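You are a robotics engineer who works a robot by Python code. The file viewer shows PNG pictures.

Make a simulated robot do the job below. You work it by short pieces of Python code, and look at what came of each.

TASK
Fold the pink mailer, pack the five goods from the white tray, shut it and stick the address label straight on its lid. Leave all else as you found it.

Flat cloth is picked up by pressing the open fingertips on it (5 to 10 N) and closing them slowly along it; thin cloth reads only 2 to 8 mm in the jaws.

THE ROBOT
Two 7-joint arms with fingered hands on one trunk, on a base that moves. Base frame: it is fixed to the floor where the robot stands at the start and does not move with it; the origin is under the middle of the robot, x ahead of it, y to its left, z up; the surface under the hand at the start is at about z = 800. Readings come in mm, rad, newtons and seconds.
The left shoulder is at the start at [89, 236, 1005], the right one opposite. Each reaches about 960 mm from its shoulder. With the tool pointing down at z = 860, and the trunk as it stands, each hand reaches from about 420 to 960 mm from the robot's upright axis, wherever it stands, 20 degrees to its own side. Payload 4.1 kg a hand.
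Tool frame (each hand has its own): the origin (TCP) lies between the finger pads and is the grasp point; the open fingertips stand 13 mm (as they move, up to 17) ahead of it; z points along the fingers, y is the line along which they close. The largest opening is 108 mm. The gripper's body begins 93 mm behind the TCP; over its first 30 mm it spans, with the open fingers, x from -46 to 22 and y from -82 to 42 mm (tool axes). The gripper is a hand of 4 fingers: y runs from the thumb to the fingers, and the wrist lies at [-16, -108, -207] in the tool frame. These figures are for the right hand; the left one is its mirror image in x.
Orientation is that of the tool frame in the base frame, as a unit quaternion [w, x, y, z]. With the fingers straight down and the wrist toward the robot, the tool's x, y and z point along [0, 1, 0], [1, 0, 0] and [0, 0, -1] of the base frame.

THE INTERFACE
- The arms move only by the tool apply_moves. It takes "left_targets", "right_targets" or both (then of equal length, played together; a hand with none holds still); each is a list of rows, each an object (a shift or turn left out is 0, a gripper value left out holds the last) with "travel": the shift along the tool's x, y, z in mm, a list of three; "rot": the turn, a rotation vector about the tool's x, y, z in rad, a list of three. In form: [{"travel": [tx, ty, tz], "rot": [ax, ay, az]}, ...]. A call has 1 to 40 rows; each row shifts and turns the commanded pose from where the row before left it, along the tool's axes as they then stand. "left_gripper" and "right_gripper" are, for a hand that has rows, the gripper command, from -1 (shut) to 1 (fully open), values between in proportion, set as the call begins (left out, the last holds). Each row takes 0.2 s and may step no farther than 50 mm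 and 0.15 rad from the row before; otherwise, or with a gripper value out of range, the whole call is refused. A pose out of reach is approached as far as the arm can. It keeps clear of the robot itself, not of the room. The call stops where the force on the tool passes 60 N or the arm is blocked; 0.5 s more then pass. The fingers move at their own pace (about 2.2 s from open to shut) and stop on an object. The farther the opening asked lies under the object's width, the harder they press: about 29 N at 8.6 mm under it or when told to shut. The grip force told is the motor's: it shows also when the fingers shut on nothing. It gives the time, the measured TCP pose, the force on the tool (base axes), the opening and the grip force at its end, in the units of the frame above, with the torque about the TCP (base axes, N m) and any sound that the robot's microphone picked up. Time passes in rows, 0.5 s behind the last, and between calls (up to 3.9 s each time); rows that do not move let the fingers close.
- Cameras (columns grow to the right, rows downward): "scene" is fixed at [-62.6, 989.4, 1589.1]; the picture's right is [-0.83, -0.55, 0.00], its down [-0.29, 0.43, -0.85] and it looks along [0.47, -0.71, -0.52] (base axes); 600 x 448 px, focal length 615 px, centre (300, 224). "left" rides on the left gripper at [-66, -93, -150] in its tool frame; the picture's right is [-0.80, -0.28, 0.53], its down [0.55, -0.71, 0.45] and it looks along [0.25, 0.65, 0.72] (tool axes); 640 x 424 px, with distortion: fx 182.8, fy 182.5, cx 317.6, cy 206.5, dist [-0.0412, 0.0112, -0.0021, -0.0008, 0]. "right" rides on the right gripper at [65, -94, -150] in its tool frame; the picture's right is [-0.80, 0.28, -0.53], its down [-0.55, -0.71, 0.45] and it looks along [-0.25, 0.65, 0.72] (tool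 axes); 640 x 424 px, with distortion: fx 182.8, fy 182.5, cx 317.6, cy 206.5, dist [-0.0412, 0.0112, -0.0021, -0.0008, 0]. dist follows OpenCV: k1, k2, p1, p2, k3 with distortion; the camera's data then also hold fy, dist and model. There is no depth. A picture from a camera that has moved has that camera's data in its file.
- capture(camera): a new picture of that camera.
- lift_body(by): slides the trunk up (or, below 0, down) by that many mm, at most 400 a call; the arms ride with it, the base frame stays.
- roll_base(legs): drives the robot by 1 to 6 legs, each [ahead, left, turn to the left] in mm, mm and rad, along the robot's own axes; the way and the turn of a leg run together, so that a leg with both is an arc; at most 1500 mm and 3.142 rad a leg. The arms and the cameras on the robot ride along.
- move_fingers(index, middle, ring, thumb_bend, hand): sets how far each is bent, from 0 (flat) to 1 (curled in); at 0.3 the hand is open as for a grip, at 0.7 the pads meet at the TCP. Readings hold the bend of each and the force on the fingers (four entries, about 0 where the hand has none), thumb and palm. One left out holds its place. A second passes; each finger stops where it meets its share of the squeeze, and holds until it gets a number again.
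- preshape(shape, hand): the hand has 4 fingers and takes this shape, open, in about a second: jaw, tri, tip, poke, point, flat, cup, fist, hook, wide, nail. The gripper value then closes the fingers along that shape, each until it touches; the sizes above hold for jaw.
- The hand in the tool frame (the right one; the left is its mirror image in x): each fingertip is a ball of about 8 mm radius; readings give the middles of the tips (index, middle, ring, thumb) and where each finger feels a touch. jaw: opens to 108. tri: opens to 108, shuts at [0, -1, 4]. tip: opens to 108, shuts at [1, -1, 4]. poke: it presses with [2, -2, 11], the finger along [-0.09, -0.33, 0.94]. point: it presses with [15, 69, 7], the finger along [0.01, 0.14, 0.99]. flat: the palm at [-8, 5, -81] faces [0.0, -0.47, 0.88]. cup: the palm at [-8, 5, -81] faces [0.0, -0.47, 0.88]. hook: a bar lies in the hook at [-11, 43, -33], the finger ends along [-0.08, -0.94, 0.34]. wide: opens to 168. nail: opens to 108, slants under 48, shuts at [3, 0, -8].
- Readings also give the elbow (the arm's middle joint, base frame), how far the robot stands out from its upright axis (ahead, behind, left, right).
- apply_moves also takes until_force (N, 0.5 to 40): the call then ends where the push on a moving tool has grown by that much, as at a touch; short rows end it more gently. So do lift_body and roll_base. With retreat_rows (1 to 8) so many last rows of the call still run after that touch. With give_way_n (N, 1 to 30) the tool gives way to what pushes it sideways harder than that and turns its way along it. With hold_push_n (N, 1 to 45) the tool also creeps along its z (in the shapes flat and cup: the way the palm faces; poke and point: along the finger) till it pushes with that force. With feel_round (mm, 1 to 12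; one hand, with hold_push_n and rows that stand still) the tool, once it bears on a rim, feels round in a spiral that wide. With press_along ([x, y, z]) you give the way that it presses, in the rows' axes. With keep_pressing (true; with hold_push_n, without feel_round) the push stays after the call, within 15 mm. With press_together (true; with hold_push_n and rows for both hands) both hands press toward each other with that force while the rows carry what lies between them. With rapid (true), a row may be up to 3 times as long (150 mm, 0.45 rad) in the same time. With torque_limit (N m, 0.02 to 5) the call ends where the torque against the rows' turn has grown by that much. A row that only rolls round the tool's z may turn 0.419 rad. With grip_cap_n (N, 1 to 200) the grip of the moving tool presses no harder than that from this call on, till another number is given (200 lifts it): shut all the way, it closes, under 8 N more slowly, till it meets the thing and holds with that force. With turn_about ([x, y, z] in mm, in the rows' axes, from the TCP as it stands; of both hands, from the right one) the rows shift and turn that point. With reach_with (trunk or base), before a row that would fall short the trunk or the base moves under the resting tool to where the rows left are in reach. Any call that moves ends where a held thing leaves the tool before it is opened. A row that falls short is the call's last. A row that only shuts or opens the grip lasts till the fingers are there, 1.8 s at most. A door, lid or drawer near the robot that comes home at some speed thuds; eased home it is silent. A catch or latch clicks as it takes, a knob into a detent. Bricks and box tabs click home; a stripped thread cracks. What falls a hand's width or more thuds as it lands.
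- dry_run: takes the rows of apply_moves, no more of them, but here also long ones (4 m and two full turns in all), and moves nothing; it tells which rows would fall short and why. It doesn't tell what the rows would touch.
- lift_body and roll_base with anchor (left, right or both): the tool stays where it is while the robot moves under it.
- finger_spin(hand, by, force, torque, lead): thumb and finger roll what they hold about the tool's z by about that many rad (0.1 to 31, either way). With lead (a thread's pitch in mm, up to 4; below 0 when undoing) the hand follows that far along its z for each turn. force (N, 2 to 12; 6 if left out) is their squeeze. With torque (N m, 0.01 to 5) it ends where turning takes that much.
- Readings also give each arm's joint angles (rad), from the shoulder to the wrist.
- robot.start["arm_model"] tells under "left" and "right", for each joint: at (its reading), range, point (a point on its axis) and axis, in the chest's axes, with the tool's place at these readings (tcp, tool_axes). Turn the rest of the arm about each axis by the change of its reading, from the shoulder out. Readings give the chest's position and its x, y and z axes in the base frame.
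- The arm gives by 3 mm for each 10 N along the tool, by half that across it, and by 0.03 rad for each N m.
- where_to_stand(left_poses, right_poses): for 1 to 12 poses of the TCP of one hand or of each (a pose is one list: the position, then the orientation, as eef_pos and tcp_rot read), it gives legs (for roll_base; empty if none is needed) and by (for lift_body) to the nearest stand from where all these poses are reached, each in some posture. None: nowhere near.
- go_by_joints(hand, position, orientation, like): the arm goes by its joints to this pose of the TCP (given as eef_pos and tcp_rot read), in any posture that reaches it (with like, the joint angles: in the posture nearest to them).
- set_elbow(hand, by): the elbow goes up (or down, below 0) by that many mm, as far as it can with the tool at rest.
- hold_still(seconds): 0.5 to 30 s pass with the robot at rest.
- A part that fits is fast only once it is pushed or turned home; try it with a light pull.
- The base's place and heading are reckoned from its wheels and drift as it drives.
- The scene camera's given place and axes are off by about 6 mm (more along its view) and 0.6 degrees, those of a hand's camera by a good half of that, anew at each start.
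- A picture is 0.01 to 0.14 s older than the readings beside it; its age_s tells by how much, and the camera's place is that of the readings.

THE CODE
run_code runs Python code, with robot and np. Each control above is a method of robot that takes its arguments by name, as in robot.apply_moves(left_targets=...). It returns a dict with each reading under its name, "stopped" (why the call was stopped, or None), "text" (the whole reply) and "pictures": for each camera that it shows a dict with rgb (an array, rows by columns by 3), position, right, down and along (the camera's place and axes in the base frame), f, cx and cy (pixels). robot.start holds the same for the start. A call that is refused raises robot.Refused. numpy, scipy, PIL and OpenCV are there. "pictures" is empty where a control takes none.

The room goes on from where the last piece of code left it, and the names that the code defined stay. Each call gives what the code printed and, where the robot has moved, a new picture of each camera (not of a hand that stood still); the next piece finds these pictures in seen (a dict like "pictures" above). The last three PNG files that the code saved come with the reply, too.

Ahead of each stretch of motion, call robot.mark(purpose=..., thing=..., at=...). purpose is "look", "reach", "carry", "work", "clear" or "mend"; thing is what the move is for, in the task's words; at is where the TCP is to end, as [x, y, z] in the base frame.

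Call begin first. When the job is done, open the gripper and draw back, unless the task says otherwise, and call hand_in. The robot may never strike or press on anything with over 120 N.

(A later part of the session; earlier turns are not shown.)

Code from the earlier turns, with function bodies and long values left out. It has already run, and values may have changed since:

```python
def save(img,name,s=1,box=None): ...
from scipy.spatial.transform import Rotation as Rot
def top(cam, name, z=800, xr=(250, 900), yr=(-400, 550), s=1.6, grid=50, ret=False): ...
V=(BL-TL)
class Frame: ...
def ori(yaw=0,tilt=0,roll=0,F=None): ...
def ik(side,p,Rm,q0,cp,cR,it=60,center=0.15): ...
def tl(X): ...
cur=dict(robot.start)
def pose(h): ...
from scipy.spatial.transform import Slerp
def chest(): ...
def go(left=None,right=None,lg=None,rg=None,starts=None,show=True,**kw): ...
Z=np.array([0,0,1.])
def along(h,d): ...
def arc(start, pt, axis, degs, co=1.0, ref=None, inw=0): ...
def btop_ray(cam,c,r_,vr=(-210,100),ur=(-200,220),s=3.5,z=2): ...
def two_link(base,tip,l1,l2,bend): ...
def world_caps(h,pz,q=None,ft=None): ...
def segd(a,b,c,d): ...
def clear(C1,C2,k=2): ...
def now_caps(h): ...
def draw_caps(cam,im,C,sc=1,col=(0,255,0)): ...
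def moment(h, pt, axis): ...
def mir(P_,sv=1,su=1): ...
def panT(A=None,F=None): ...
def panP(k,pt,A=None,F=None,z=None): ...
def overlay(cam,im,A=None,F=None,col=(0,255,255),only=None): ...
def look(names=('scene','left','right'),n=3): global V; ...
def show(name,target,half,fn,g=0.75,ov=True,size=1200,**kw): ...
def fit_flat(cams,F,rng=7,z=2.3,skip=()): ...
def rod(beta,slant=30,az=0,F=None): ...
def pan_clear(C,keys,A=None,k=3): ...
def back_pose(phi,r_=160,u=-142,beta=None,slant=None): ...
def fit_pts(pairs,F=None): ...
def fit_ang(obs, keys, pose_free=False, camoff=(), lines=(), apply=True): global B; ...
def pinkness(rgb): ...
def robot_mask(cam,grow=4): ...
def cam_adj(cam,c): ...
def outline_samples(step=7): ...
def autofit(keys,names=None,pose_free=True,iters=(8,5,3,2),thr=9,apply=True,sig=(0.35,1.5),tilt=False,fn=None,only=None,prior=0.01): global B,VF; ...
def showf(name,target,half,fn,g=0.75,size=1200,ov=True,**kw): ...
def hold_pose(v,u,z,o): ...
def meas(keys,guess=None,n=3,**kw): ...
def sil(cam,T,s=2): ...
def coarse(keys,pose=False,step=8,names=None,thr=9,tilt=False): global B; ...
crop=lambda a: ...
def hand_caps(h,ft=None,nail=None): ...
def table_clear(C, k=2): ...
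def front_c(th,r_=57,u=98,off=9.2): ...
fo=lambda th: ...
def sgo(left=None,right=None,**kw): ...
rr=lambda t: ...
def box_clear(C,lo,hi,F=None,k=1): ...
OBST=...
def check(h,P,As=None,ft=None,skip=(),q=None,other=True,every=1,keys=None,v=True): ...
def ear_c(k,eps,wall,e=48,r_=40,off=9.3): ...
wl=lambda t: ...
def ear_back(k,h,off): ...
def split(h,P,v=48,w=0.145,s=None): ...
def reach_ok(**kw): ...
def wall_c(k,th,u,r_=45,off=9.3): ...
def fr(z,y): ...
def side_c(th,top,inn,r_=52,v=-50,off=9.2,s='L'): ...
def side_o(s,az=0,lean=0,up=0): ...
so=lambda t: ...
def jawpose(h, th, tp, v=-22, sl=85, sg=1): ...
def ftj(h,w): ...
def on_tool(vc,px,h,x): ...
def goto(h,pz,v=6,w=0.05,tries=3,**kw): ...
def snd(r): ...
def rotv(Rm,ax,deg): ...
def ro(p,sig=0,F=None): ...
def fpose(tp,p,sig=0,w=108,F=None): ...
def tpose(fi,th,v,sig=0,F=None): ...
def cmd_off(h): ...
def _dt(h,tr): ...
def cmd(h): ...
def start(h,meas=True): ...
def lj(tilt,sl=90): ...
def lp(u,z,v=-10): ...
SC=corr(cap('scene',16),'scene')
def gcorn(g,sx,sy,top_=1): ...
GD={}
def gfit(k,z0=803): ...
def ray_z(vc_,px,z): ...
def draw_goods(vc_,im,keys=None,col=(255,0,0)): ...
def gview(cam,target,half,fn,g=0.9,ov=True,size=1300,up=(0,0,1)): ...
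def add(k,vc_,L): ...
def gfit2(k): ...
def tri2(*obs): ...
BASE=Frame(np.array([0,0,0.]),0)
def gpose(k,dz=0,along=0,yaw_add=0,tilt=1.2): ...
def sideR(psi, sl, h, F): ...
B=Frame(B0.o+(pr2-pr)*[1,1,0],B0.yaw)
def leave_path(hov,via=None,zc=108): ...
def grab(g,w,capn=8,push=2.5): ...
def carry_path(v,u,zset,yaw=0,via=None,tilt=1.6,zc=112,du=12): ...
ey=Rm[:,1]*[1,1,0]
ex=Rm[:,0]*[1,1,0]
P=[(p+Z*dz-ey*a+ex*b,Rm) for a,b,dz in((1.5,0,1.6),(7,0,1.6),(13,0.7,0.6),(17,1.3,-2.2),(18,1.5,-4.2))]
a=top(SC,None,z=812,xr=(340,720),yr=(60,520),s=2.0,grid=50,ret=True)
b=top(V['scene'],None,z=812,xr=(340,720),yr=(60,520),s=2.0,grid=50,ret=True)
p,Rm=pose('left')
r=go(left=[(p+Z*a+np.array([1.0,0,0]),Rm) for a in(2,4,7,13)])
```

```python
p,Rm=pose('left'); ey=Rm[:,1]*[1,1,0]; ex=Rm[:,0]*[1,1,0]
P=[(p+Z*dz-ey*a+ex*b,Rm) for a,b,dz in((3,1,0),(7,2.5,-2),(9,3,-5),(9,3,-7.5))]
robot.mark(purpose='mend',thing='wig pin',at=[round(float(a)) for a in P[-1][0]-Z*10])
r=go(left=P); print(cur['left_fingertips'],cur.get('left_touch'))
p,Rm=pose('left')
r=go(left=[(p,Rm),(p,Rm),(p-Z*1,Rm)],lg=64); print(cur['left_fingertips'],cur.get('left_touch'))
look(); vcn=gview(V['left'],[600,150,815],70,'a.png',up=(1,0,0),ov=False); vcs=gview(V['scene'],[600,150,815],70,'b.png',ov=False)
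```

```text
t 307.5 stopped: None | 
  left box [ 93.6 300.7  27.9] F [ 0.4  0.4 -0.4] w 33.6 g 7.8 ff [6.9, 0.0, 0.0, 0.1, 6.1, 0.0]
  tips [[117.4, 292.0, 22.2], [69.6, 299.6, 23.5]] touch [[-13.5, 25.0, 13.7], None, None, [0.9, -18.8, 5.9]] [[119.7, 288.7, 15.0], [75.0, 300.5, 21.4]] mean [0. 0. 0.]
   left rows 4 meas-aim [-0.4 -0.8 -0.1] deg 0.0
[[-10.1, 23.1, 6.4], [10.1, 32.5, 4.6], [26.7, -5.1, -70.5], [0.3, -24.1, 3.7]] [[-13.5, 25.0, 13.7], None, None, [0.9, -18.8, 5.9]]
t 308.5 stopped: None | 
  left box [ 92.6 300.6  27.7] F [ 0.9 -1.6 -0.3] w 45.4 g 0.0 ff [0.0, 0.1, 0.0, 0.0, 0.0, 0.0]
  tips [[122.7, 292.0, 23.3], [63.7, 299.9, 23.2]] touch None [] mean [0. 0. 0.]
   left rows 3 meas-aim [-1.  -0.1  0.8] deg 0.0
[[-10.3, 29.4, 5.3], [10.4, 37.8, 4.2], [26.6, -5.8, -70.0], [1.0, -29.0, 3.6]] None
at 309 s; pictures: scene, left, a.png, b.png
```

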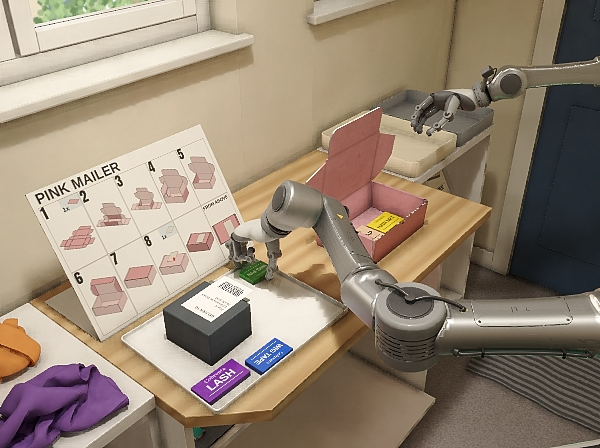

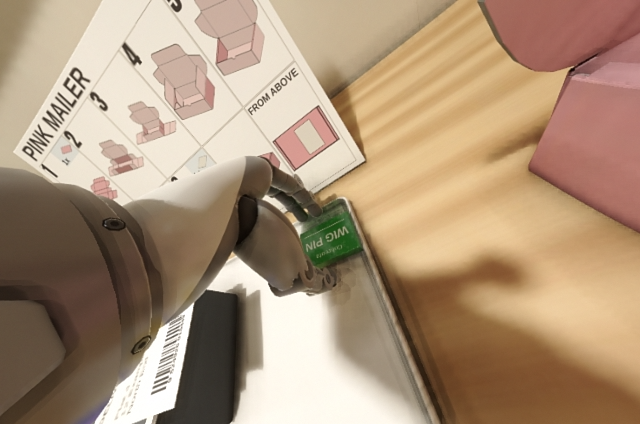

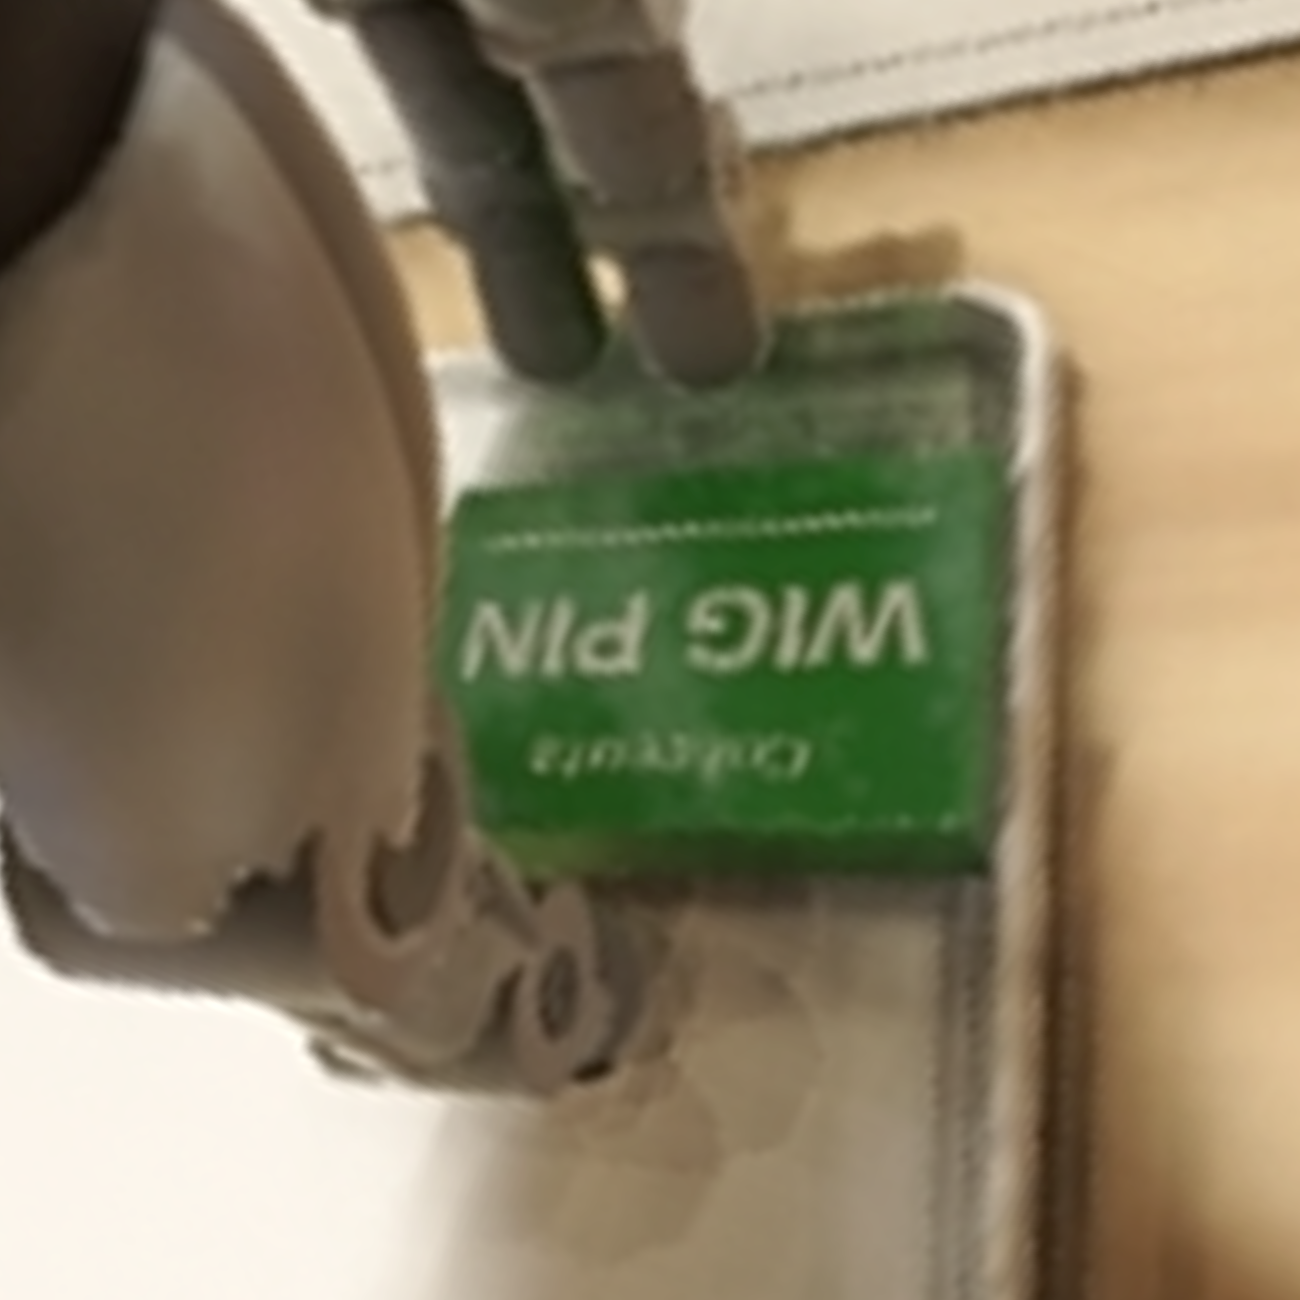

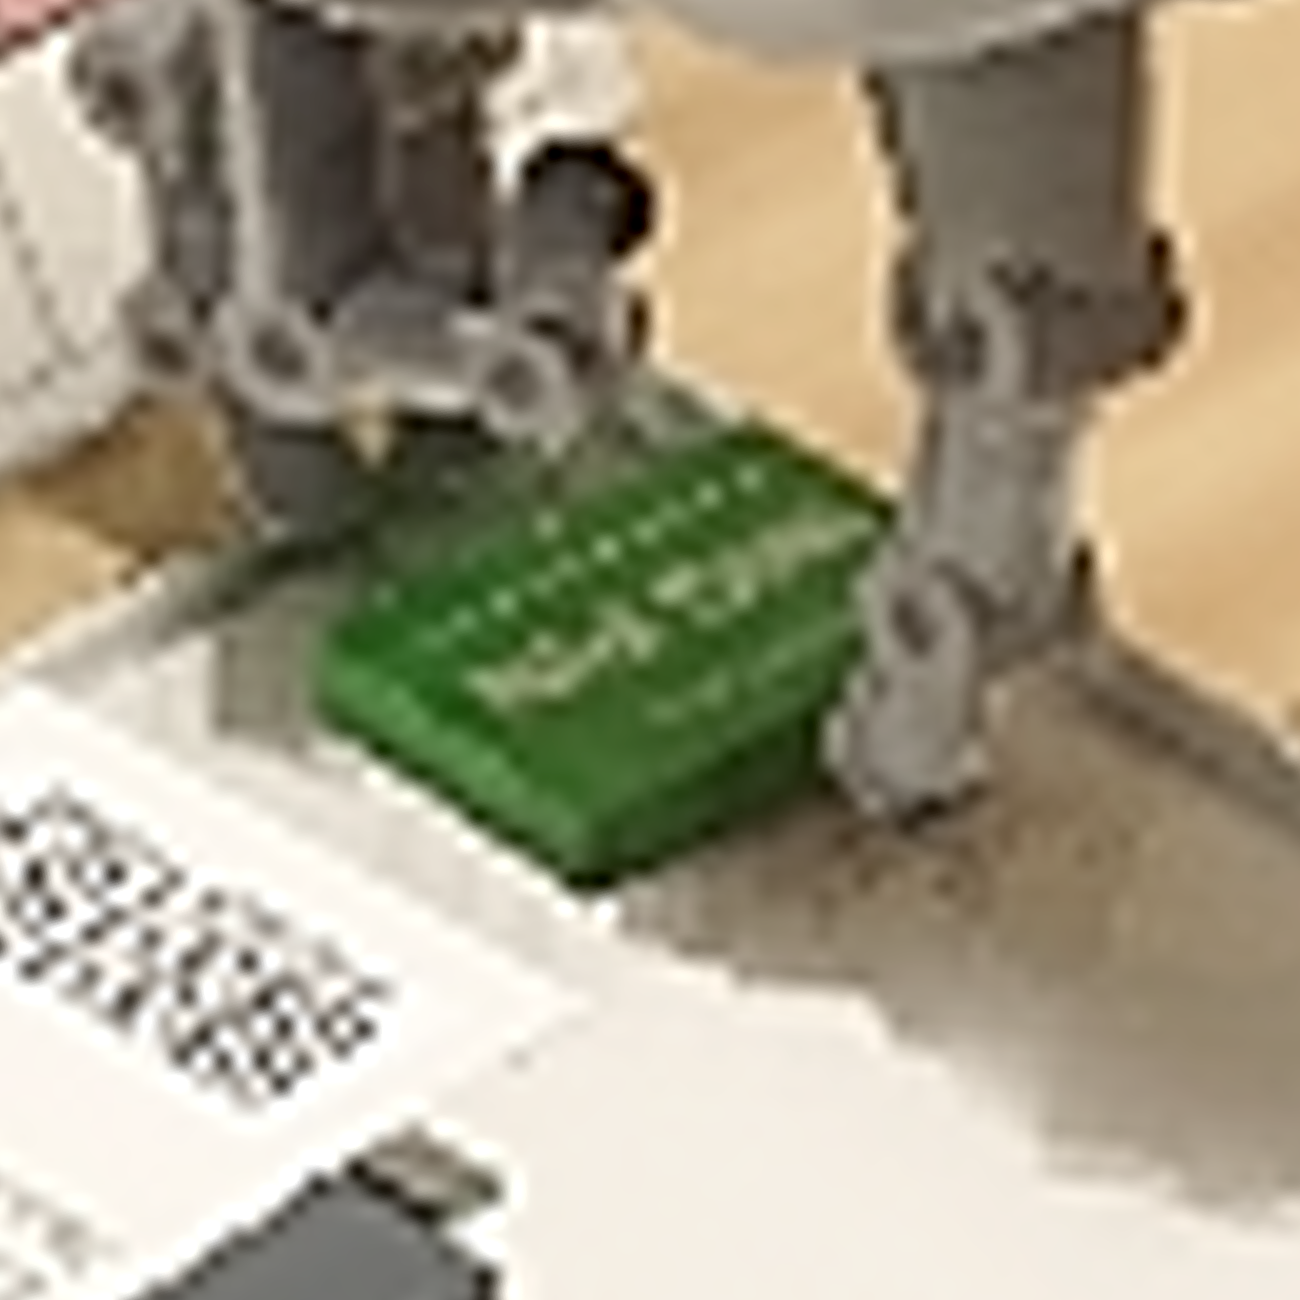

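```python
for nm,px,z in(('nr',(985,830),816),('fr',(1002,452),816),('fl',(455,495),816),('near mid',(600,832),816),('rim L',(450,352),812.5),('rim R',(900,292),812.5),('rim foot',(820,372),805),('r rim',(1035,700),812.5)):
    print(nm,np.round(ray_z(vcn,px,z),1))
print('scene nl',np.round(ray_z(vcs,(590,805),816),1),np.round(ray_z(vcs,(322,640),816),1),np.round(ray_z(vcs,(755,420),816),1))
p,Rm=pose('left'); print(p,np.round(p+np.array(cur['left_fingertips'])@Rm.T,1))
```

```text
nr [572.2 116.1 816. ]
fr [615.4 110.1 816. ]
fl [626.2 174.3 816. ]
near mid [578.6 155.1 816. ]
rim L [652.4 178.2 812.5]
rim R [644.1 119.9 812.5]
rim foot [641.5 131.8 805. ]
r rim [587.1 110.4 812.5]
scene nl [586.7 177.  816. ] [628.  171.6 816. ] [617.  109.9 816. ]
[595.5 152.4 827.7] [[624.5 140.7 823.3]
 [633.9 161.  824.6]
 [588.9 179.6 897.4]
 [566.7 154.8 823.2]]
at 309 s; pictures: none, as the robot has not moved
```

```python
GD['pin'][:3]=[599.5,145.3,-9.6]
g=gpose('pin',-1,along=0,tilt=1.5); g=(g[0]-g[1][:,1]*[1,1,0]*2.0,g[1])
p,Rm=pose('left')
P=[((p+g[0])/2*[1,1,0]+Z*(p[2]-0.5),Slerp([0,1],Rot.from_matrix([Rm,g[1]]))(0.5).as_matrix()),(g[0]+Z*8.5,g[1])]+[(g[0]+Z*a,g[1]) for a in(5,2,-1,-4,-7)]
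robot.mark(purpose='mend',thing='wig pin',at=[round(float(a)) for a in g[0]])
r=sgo(left=P,lg=55,until_force=2.5); print(cur['left_eef_pos'],cur.get('left_touch'))
if cur['left_eef_pos'][2]<819.5:
    p,Rm=pose('left'); r=go(left=[(p,Rm)]*3,lg=0,grip_cap_n=8.5,hold_push_n=2.0,starts={'left':(p,Rm)})
    print(cur['left_eef_pos'],cur['left_fingertips'],cur.get('left_touch'))
look(); vcn=gview(V['left'],[600,150,815],70,'a.png',up=(1,0,0),ov=False)
```

```text
t 310.6 stopped: stopped in row 7 (left hand): the force on the tool changed by as much as was asked; the commanded pose now lies on the row's line, as far along as the tool got | 
  left box [ 92.8 291.2  19.2] F [ 0.3 -0.5  0.3] w 54.8 g 0.1 ff [0.0, 0.1, 0.1, 0.0, 0.2, 0.0]
  tips [[126.7, 278.4, 16.4], [57.4, 295.8, 15.2]] touch [None, None, None, [0.1, -39.4, 13.0]] [[53.9, 293.7, 5.1]] mean [0. 0. 0.]
   left rows 7 meas-aim [-2.5 -2.9  8.9] deg 0.19
[594.7, 143.0, 819.2] [None, None, None, [0.1, -39.4, 13.0]]
t 312.9 stopped: None | 
  left box [ 92.9 291.5  18.9] F [-0.3  1.3  2.3] w 42.5 g 8.5 ff [3.4, 3.9, 0.1, 0.0, 9.8, 0.1]
  tips [[120.0, 280.0, 15.5], [63.9, 295.4, 15.3]] touch [[-10.9, 21.7, 3.9], [8.6, 23.1, 3.5], None, [0.6, -25.3, 4.4]] [[114.0, 279.3, 15.5], [116.5, 298.7, 16.0], [67.8, 293.6, 13.9]] mean [0.33 0.57 2.07]
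   left rows 3 meas-aim [ 0.1  0.3 -0.3] deg 0.18
[594.8, 143.3, 818.9] [[-9.8, 27.7, 4.1], [9.2, 28.5, 3.5], [27.0, -3.8, -71.4], [2.1, -29.2, 2.9]] [[-10.9, 21.7, 3.9], [8.6, 23.1, 3.5], None, [0.6, -25.3, 4.4]]
at 313 s; pictures: scene, left, a.png
```

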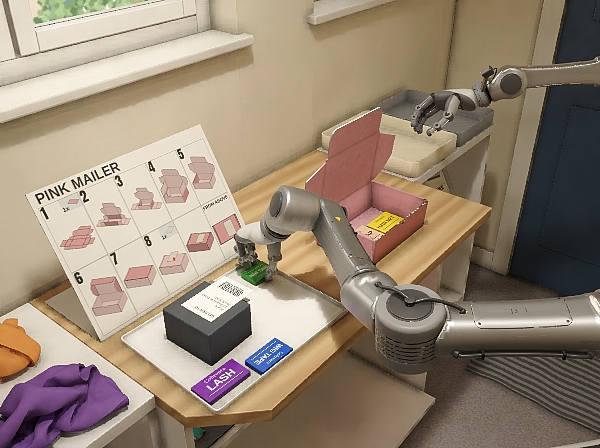

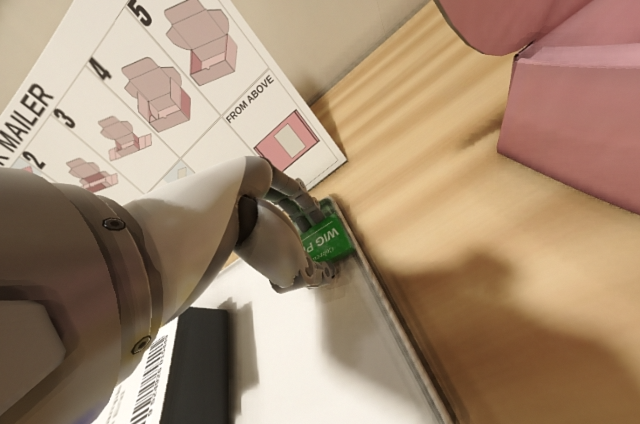

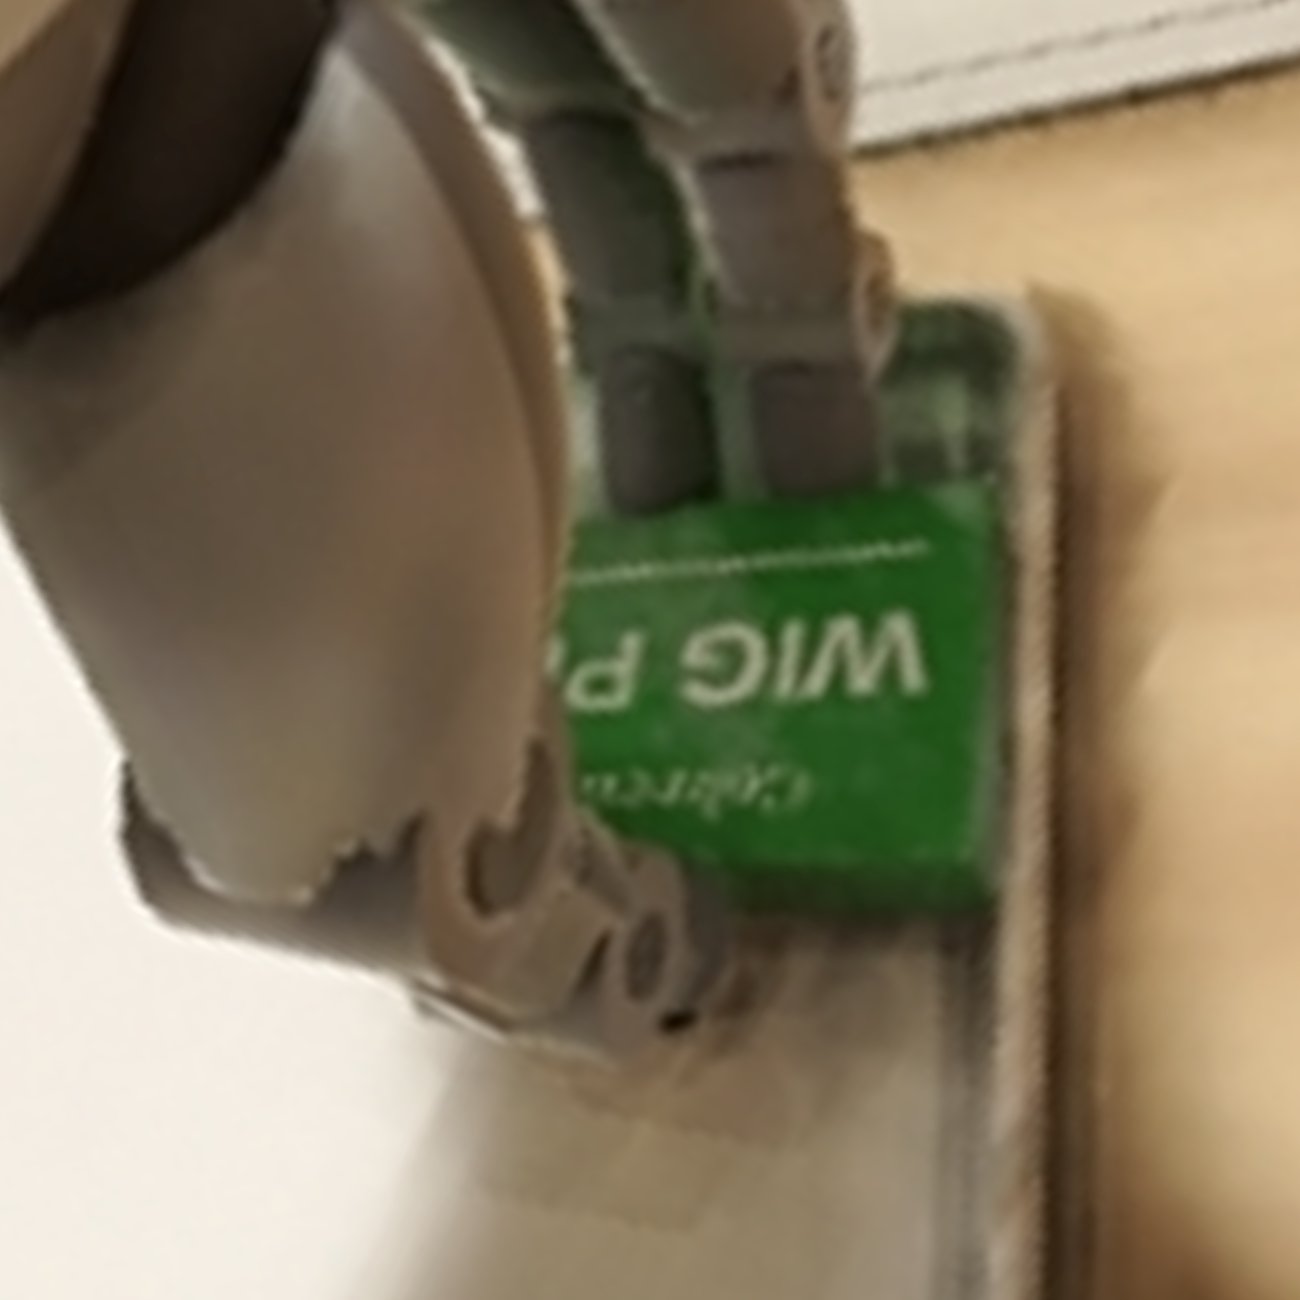

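```python
p,Rm=pose('left')
Pl=carry_path(-3,-50,25.6,tilt=1.5,via=[(B.P(25,258,92),ori(-1,1.5,0))])
q,w=check('left',Pl,skip=[(a,'floor') for a in('idx3','mid3','th3','idx2','mid2')],v=False); print(w)
if w>0:
    robot.mark(purpose='carry',thing='wig pin',at=[round(float(a)) for a in Pl[-1][0]])
    r=sgo(left=Pl); snd(r); print(cur['left_fingertips'])
    look()
    a=top(V['scene'],None,z=816,xr=(370,560),yr=(260,520),s=4.0,grid=20,ret=True); save(a,'a.png')
```

```text
8
t 316.7 stopped: None | 
  left box [ -2.4 -50.8  25.2] F [-0.4 -0.  -0.1] w 42.3 g 8.7 ff [3.3, 3.9, 0.0, 0.1, 7.4, 0.0]
  tips [[25.3, -60.7, 21.7], [-31.5, -48.5, 21.7]] touch [[-9.4, 22.0, 3.6], [8.3, 22.7, 4.1], None, [2.6, -23.7, 3.2]] [[19.6, -60.3, 22.0], [20.4, -42.6, 21.6], [-26.0, -48.0, 21.5]] mean [0. 0. 0.]
   left rows 16 meas-aim [ 0.6 -0.8 -0.4] deg 0.45
[[-9.8, 27.7, 4.1], [9.2, 28.5, 3.5], [27.0, -3.8, -71.4], [2.1, -29.2, 2.9]]
at 317 s; pictures: scene, left, a.png
```

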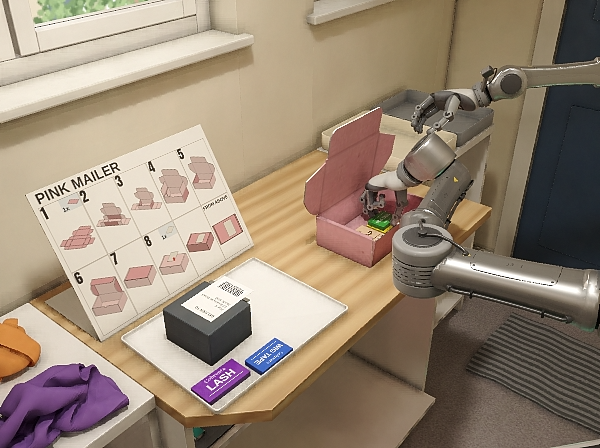

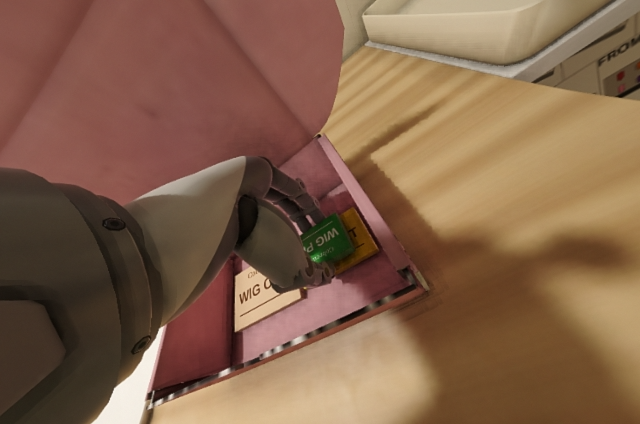

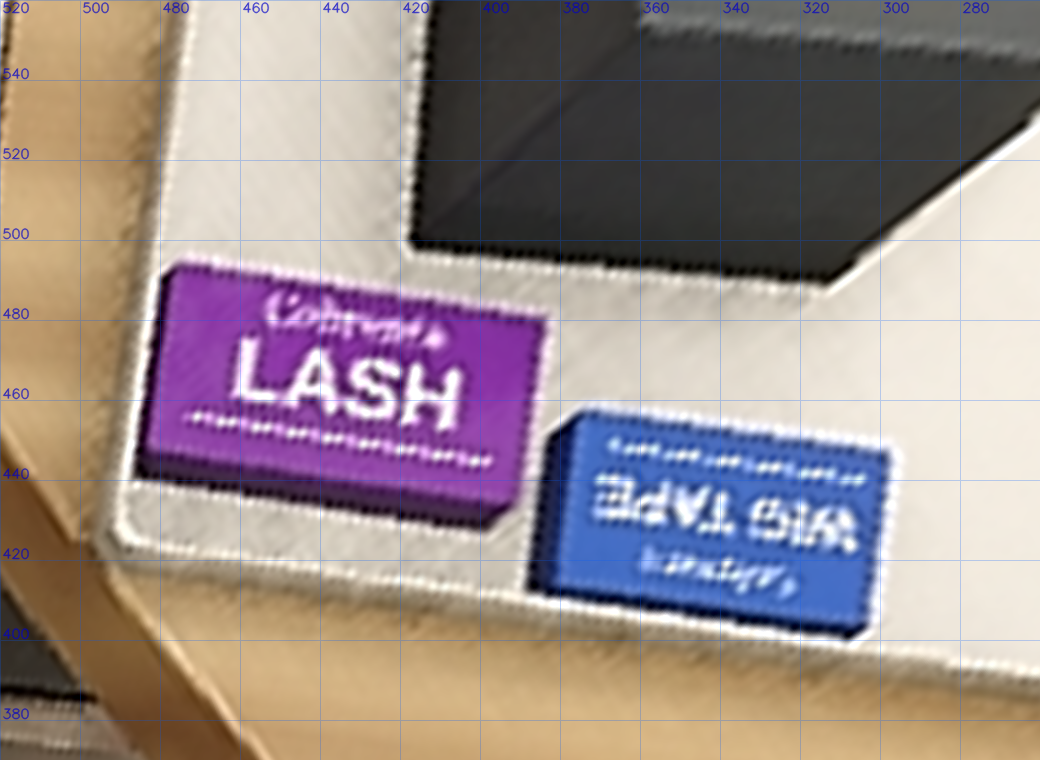

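```python
GD['lash'][:5]=[464,433.8,-7.9,94.5,47.5]; GD['tape'][:5]=[430.5,339,-8.3,80,45]; GD['disp'][:3]=[559.1,353.2,-4.4]; GD['disp'][5:]=[75,805]
DF=Frame(np.array([559.1,353.2,800.]),-4.4)
def dclear(h,P,ft=None):
    q=np.array(cur[h+'_joint angles']); o=[]
    for pz in P:
        q,err,mg,pts=ik(h,pz[0],pz[1],q,*chest(),it=14,center=0.1); C=world_caps(h,pz,q,ft)
        o.append((box_clear(C,(-57.5,-53.5,0),(57.5,53.5,81),DF)[0],box_clear(C,(-40,-90,76),(40,30,84),DF)[0]))
    return o
OBST.pop('disp',None); OBST.pop('label',None)
hov=gpose('lash',34,along=16,tilt=1.5)
Pl=leave_path(hov,via=[(np.array([438,250,905.]),ori(-7,1.5,0,BASE)),(np.array([440,425,885.]),hov[1])])
ft=np.array(cur['left_fingertips']); ft[:2,1]+=9; ft[3,1]-=9
q,w=check('left',Pl,ft=ft,skip=[(a,'floor') for a in('idx3','mid3','th3','idx2','mid2')],v=False); print(w,len(Pl))
print(dclear('left',Pl[8:]+[gpose('lash',0,along=16,tilt=1.5)],ft)); print(reach_ok(left=Pl))
```

```text
13 20
[((248, 'ring1'), (212, 'ring1')), ((205, 'ring1'), (170, 'ring1')), ((164, 'ring1'), (132, 'ring1')), ((126, 'ring1'), (98, 'mid3')), ((91, 'mid3'), (59, 'mid3')), ((51, 'mid3'), (32, 'mid3')), ((19, 'mid3'), (31, 'idx2')), ((18, 'mid3'), (30, 'idx2')), ((17, 'mid3'), (28, 'mid2')), ((6, 'idx2'), (25, 'idx2')), ((4, 'idx2'), (32, 'idx2')), ((12, 'idx2'), (36, 'idx1')), ((10, 'idx1'), (37, 'idx1'))]
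True
at 317 s; pictures: scene
```

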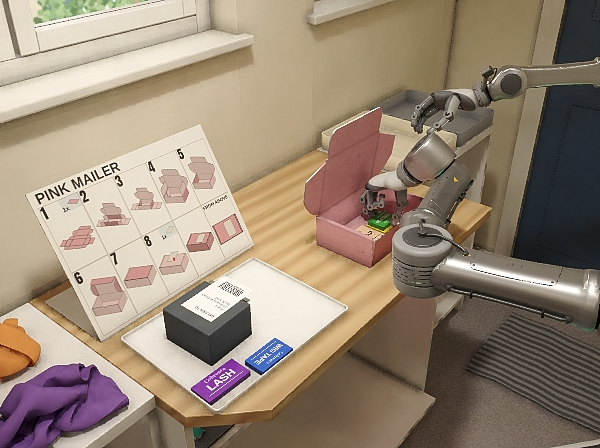

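```python
Pl=leave_path(hov,via=[(np.array([432,250,905.]),ori(-7,1.5,0,BASE)),(np.array([436,452,893.]),hov[1])])
dc=dclear('left',Pl[12:],ft); print(dc)
if min(a[0][0] for a in dc)>=10:
    robot.mark(purpose='reach',thing='lash pack',at=[round(float(a)) for a in hov[0]])
    r=sgo(left=Pl,lg=60); snd(r)
    look(); vcn=gview(V['left'],[460,420,812],95,'a.png',up=(1,0,0)); print(cur['left_fingertips'])
```

```text
[((82, 'mid3'), (54, 'mid3')), ((44, 'mid3'), (35, 'mid3')), ((24, 'mid3'), (37, 'idx2')), ((25, 'mid3'), (37, 'idx2')), ((25, 'mid3'), (37, 'idx2')), ((18, 'idx2'), (41, 'idx2')), ((11, 'idx2'), (39, 'idx2')), ((12, 'idx2'), (36, 'idx1'))]
t 321.4 stopped: None | 
  left box [-67.3 583.   52.8] F [ 0.  -0.1  0.5] w 59.6 g 0.0 ff [0.0, 0.0, 0.0, 0.0, 0.0, 0.0]
  tips [[-30.7, 572.0, 50.6], [-104.7, 587.5, 49.3]] touch None [] mean [0. 0. 0.]
   left rows 20 meas-aim [0.2 0.6 0.5] deg 0.29
[[-10.0, 36.8, 3.1], [9.3, 37.2, 4.2], [26.5, -7.7, -60.4], [3.4, -37.6, 2.6]]
at 321 s; pictures: scene, left, a.png
```

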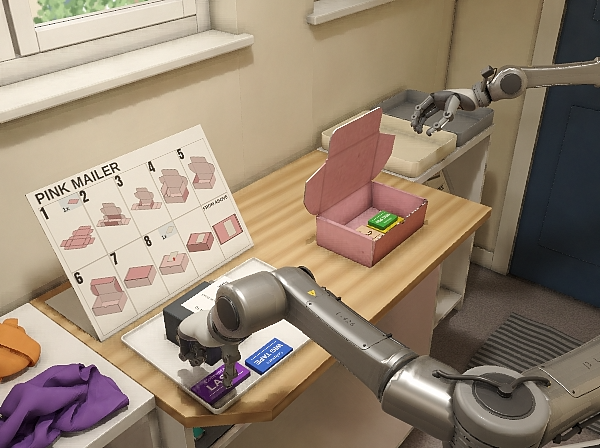

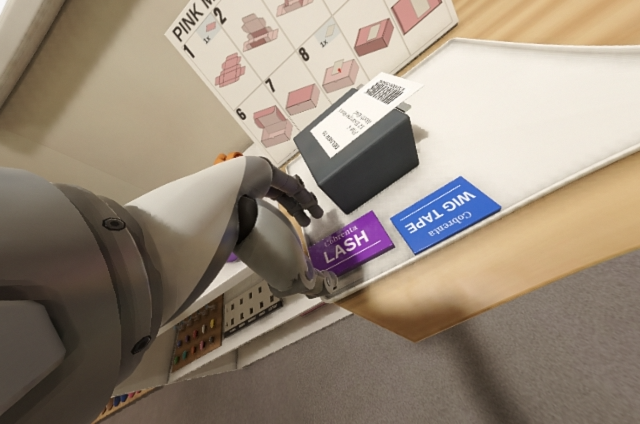

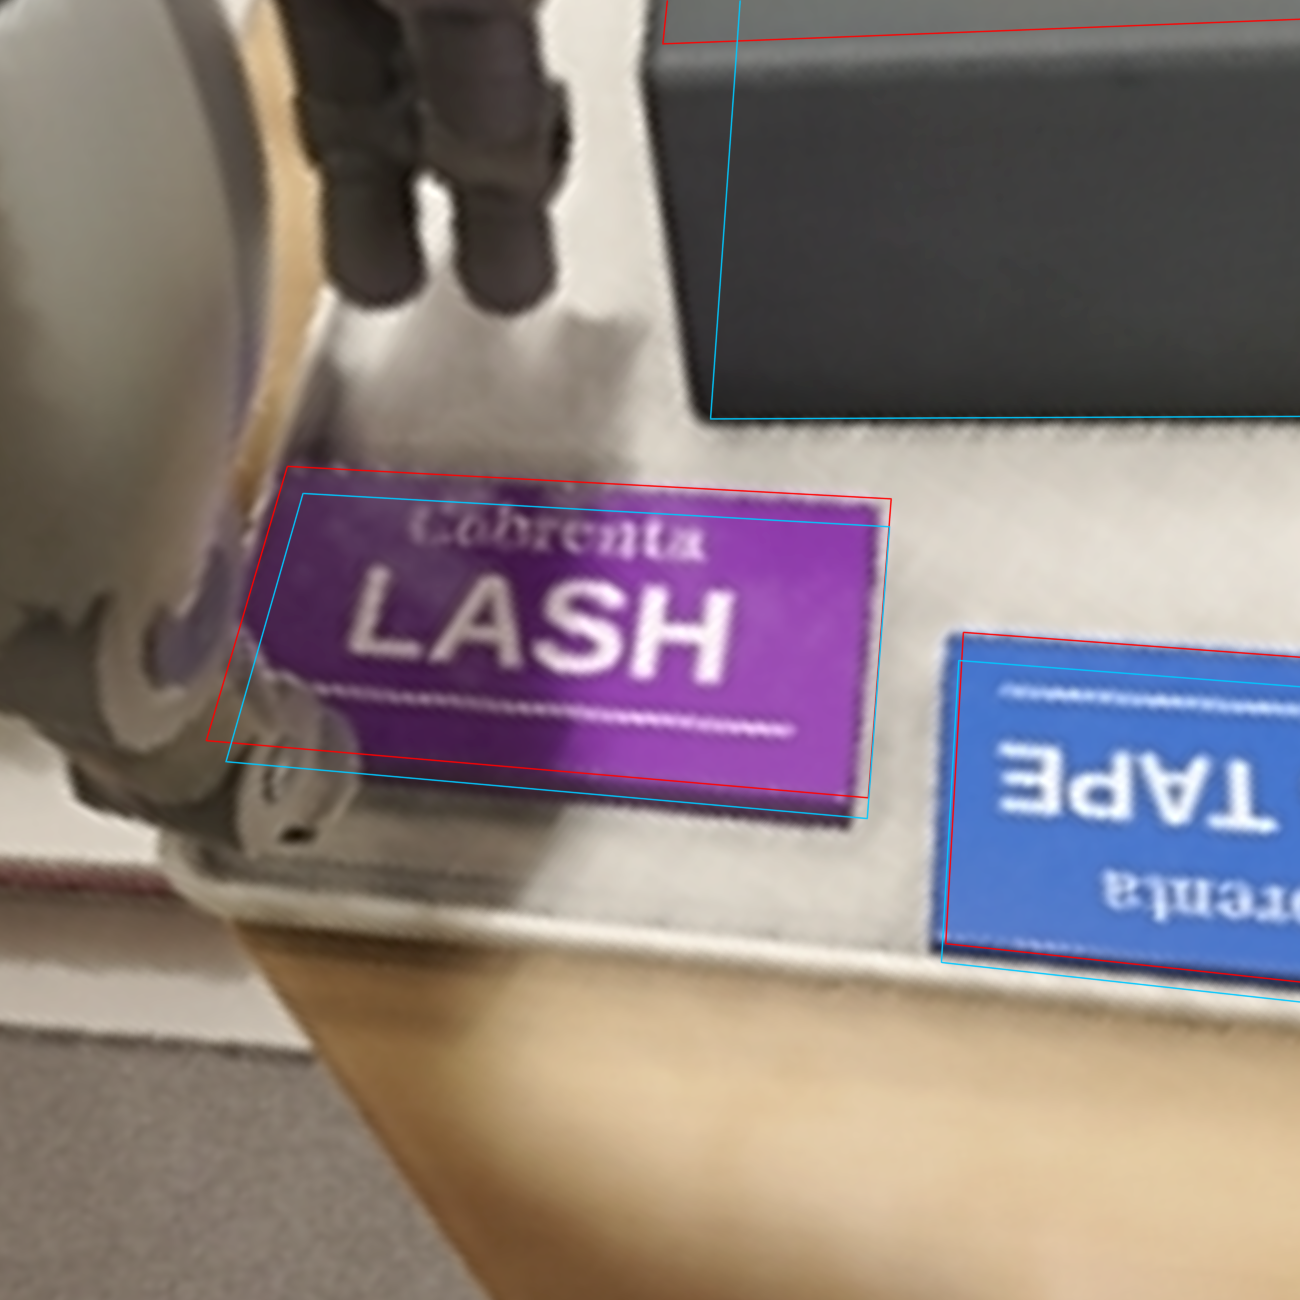

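```python
V_lash={k:V[k] for k in V}
F_=Frame(np.array([464,433.8,800.]),-7.9)
for nm,px,z in(('rim in top',(420,895),812.5),('rim out',(420,925),812.5),('foot',(420,868),805),('near top',(600,775),816),('near bot',(600,803),805),('far top',(600,487),816),('nr',(852,800),816)):
    print(nm,np.round(F_.inv(ray_z(vcn,px,z)),1))
p,Rm=pose('left'); print(np.round(F_.inv(p+np.array(cur['left_fingertips'])@Rm.T),1))
```

```text
rim in top [-42.2  12.1  12.5]
rim out [-46.4  11.2  12.5]
foot [-36.1  15.4   5. ]
near top [-23.8 -10.7  16. ]
near bot [-23.8  -9.1   5. ]
far top [23.1 -3.4 16. ]
nr [-24.3 -45.2  16. ]
[[ 37.1   6.7  50.6]
 [ 37.5  26.   49.4]
 [ -8.9  43.1 113. ]
 [-37.3  19.9  49.3]]
at 321 s; pictures: none, as the robot has not moved
```

```python
p,Rm=pose('left')
g=(F_.P(3.4,17,18.3),Rm)
robot.mark(purpose='reach',thing='lash pack',at=[round(float(a)) for a in g[0]])
ok=grab(g,56,capn=8.5,push=2.0)
look(); vcn=gview(V['left'],[460,420,812],95,'a.png',up=(1,0,0))
```

```text
t 323.9 stopped: stopped in row 8 (left hand): the force on the tool changed by as much as was asked; the commanded pose now lies on the row's line, as far along as the tool got | 
  left box [-63.1 583.2  17.1] F [1.3 0.5 0.2] w 56.0 g 0.0 ff [0.0, 0.1, 0.0, 0.0, 0.6, 0.1]
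  tips [[-26.8, 572.6, 14.2], [-97.9, 586.5, 12.7]] touch [None, None, None, [0.4, -40.4, 12.8]] [[-103.2, 584.7, 3.4]] mean [0. 0. 0.]
   left rows 8 meas-aim [ 1.  -0.2  5.8] deg 0.0
[470.7, 449.9, 817.1] [None, None, None, [0.4, -40.4, 12.8]]
t 325.9 stopped: None | 
  left box [-63.2 581.6  17.8] F [-0.5  1.2  2.5] w 43.8 g 8.3 ff [3.1, 4.5, 0.0, 0.0, 9.7, 0.1]
  tips [[-36.1, 571.6, 14.8], [-93.9, 585.5, 13.7]] touch [[-9.1, 21.6, 3.5], [9.1, 22.6, 4.2], None, [2.4, -26.7, 4.8]] [[-41.8, 571.9, 14.8], [-40.3, 590.0, 14.1], [-89.7, 584.7, 12.4]] mean [-0.49  0.69  1.88]
   left rows 3 meas-aim [-0.1 -1.6  0.7] deg 0.11
[470.4, 448.3, 817.8] [[-9.2, 27.3, 3.6], [9.4, 27.6, 4.3], [27.2, -4.8, -69.9], [3.1, -30.8, 3.4]] [[-9.1, 21.6, 3.5], [9.1, 22.6, 4.2], None, [2.4, -26.7, 4.8]]
at 326 s; pictures: scene, left, a.png
```

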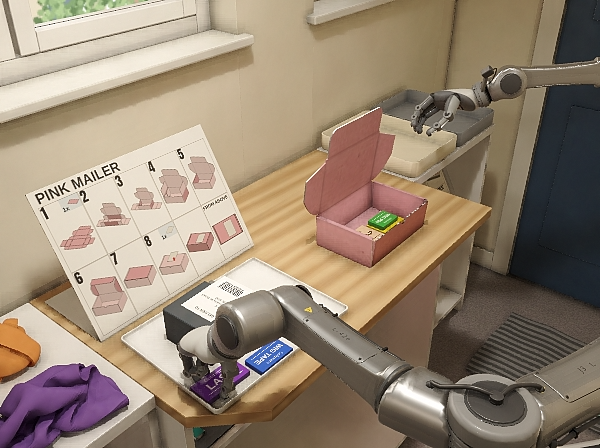

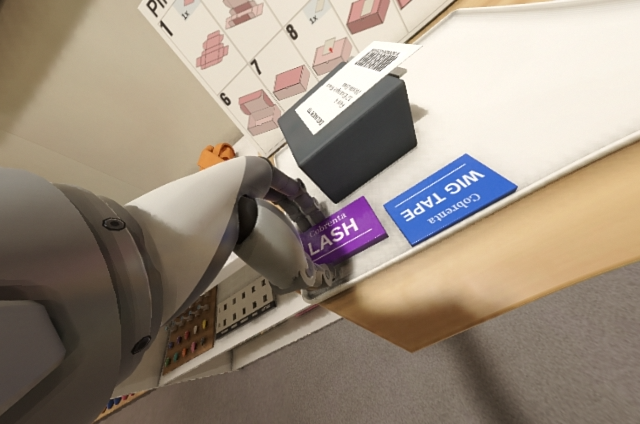

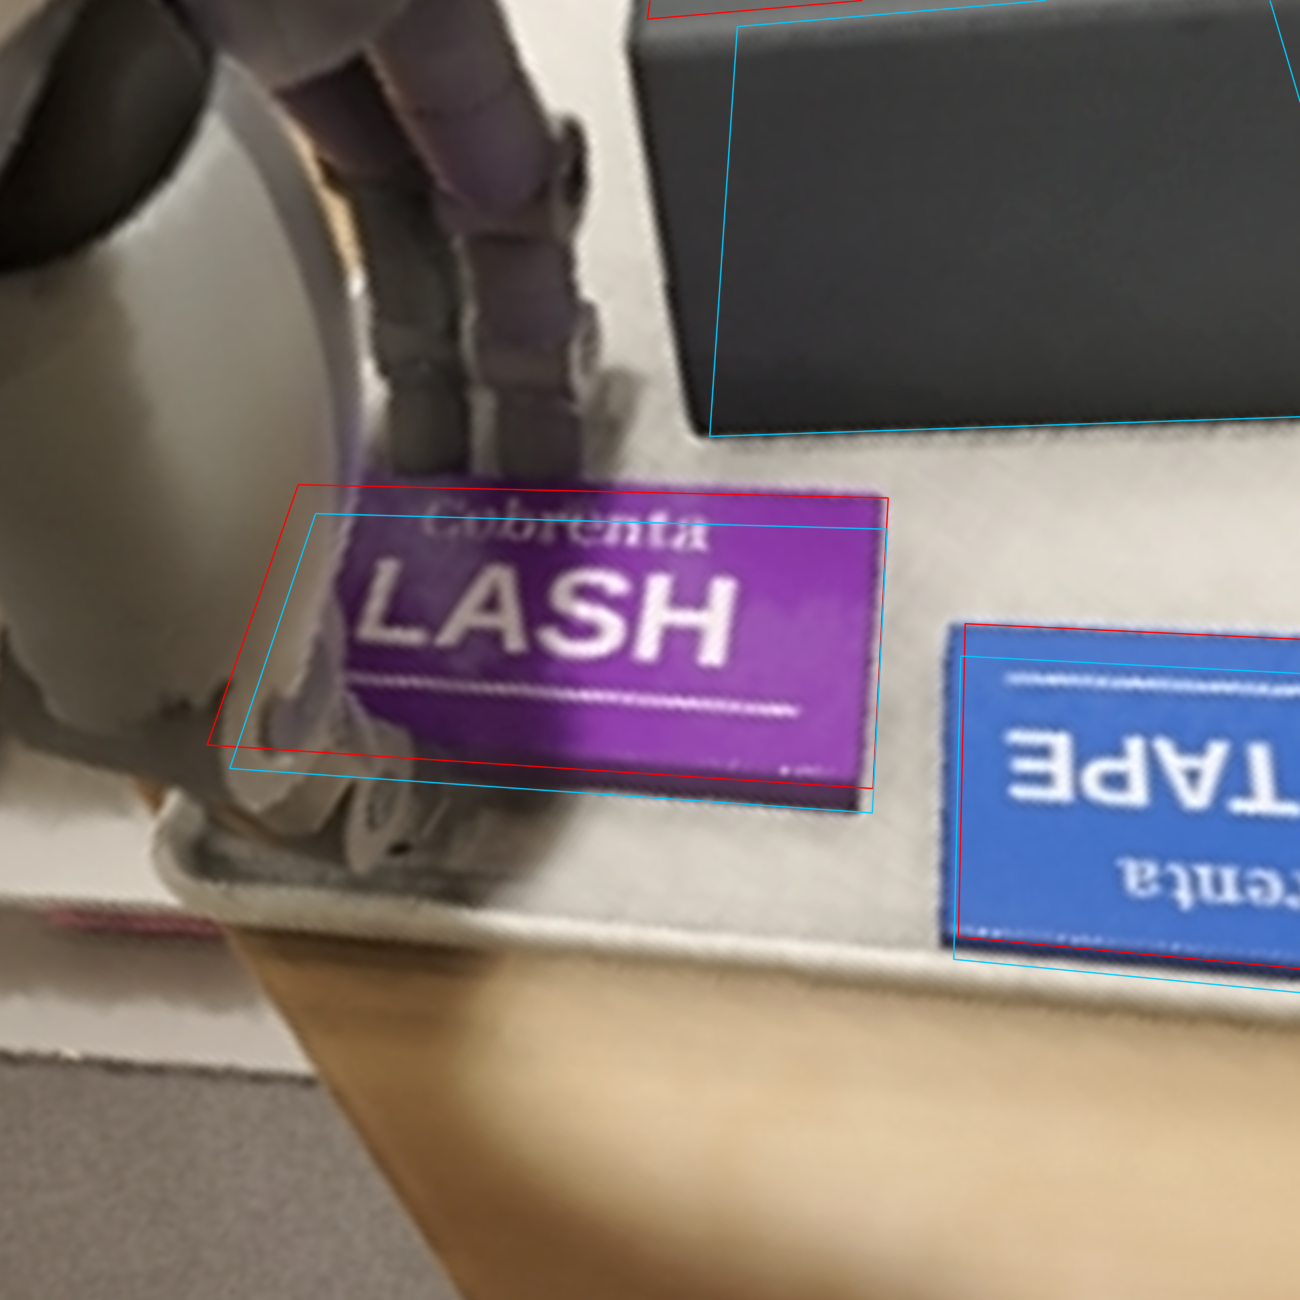

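```python
V_lash2={k:V[k] for k in V}
p,Rm=pose('left')
Pl=carry_path(-2,50,24.4,tilt=1.5,via=[(np.array([436,450,896.]),Rm),(np.array([430,250,908.]),ori(-7,1.5,0,BASE))],du=2,zc=114)
q,w=check('left',Pl,skip=[(a,'floor') for a in('idx3','mid3','th3','idx2','mid2')],v=False); dc=dclear('left',Pl[:11]); print(w,[a[0][0] for a in dc],[a[1][0] for a in dc]); _=check('left',Pl[-5:],q=q)
print([np.round(DF.inv(a[0])).tolist() for a in Pl[:9]])
if w>0 and min(a[0][0] for a in dc)>=8:
    robot.mark(purpose='carry',thing='lash pack',at=[round(float(a)) for a in Pl[-1][0]])
    r=sgo(left=Pl); snd(r); print(cur['left_fingertips'])
```

```text
7 [10, 10, 10, 16, 31, 33, 34, 38, 66, 102, 136] [36, 35, 36, 44, 44, 45, 44, 44, 48, 74, 107]
0 e0 m0.65 [ 1.8  1.1 -1.4  1.3] [(30, 'idx1', 'lid'), (31, 'idx2', 'lid'), (32, 'mid1', 'lid')] [(95, 'th3', 'table')] [(261, 'cam', 'th3')]
1 e0 m0.69 [ 1.8  1.  -1.3  1.4] [(26, 'idx1', 'lid'), (27, 'idx2', 'lid'), (28, 'mid1', 'lid')] [(58, 'th3', 'table')] [(233, 'cam', 'th3')]
2 e0 m0.72 [ 1.8  0.9 -1.3  1.4] [(19, 'ring1', 'inL'), (19, 'ring1', 'topL'), (21, 'ring2', 'inL')] [(30, 'th3', 'table')] [(228, 'cam', 'th3')]
3 e0 m0.74 [ 1.8  0.9 -1.3  1.4] [(15, 'th3', 'floor'), (17, 'idx3', 'floor'), (17, 'mid3', 'floor')] [(17, 'th3', 'table')] [(227, 'cam', 'th3')]
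4 e0 m0.74 [ 1.8  0.9 -1.3  1.4] [(9, 'th3', 'floor'), (11, 'idx3', 'floor'), (11, 'mid3', 'floor')] [(11, 'th3', 'table')] [(227, 'cam', 'th3')]
[[-96.0, 88.0, 23.0], [-96.0, 88.0, 31.0], [-100.0, 88.0, 48.0], [-114.0, 84.0, 77.0], [-127.0, 50.0, 97.0], [-126.0, 6.0, 101.0], [-124.0, -37.0, 103.0], [-122.0, -81.0, 106.0], [-116.0, -125.0, 108.0]]
t 330.4 stopped: None | 
  left box [-4.1 49.  24.3] F [ 0.1 -0.9  2.2] w 43.3 g 8.5 ff [3.2, 4.4, 0.0, 0.0, 9.1, 0.0]
  tips [[24.4, 39.8, 21.1], [-34.8, 52.2, 20.1]] touch [[-9.2, 21.9, 3.9], [9.6, 23.1, 2.6], None, [1.9, -26.9, 4.6]] [[17.9, 39.8, 21.0], [19.0, 58.6, 22.3], [-30.9, 50.9, 19.0]] mean [0. 0. 0.]
   left rows 20 meas-aim [-2.1 -1.  -0.1] deg 0.11
[[-9.2, 28.4, 3.9], [9.4, 27.6, 4.3], [26.8, -4.2, -70.6], [3.1, -30.8, 3.4]]
at 330 s; pictures: scene, left
```

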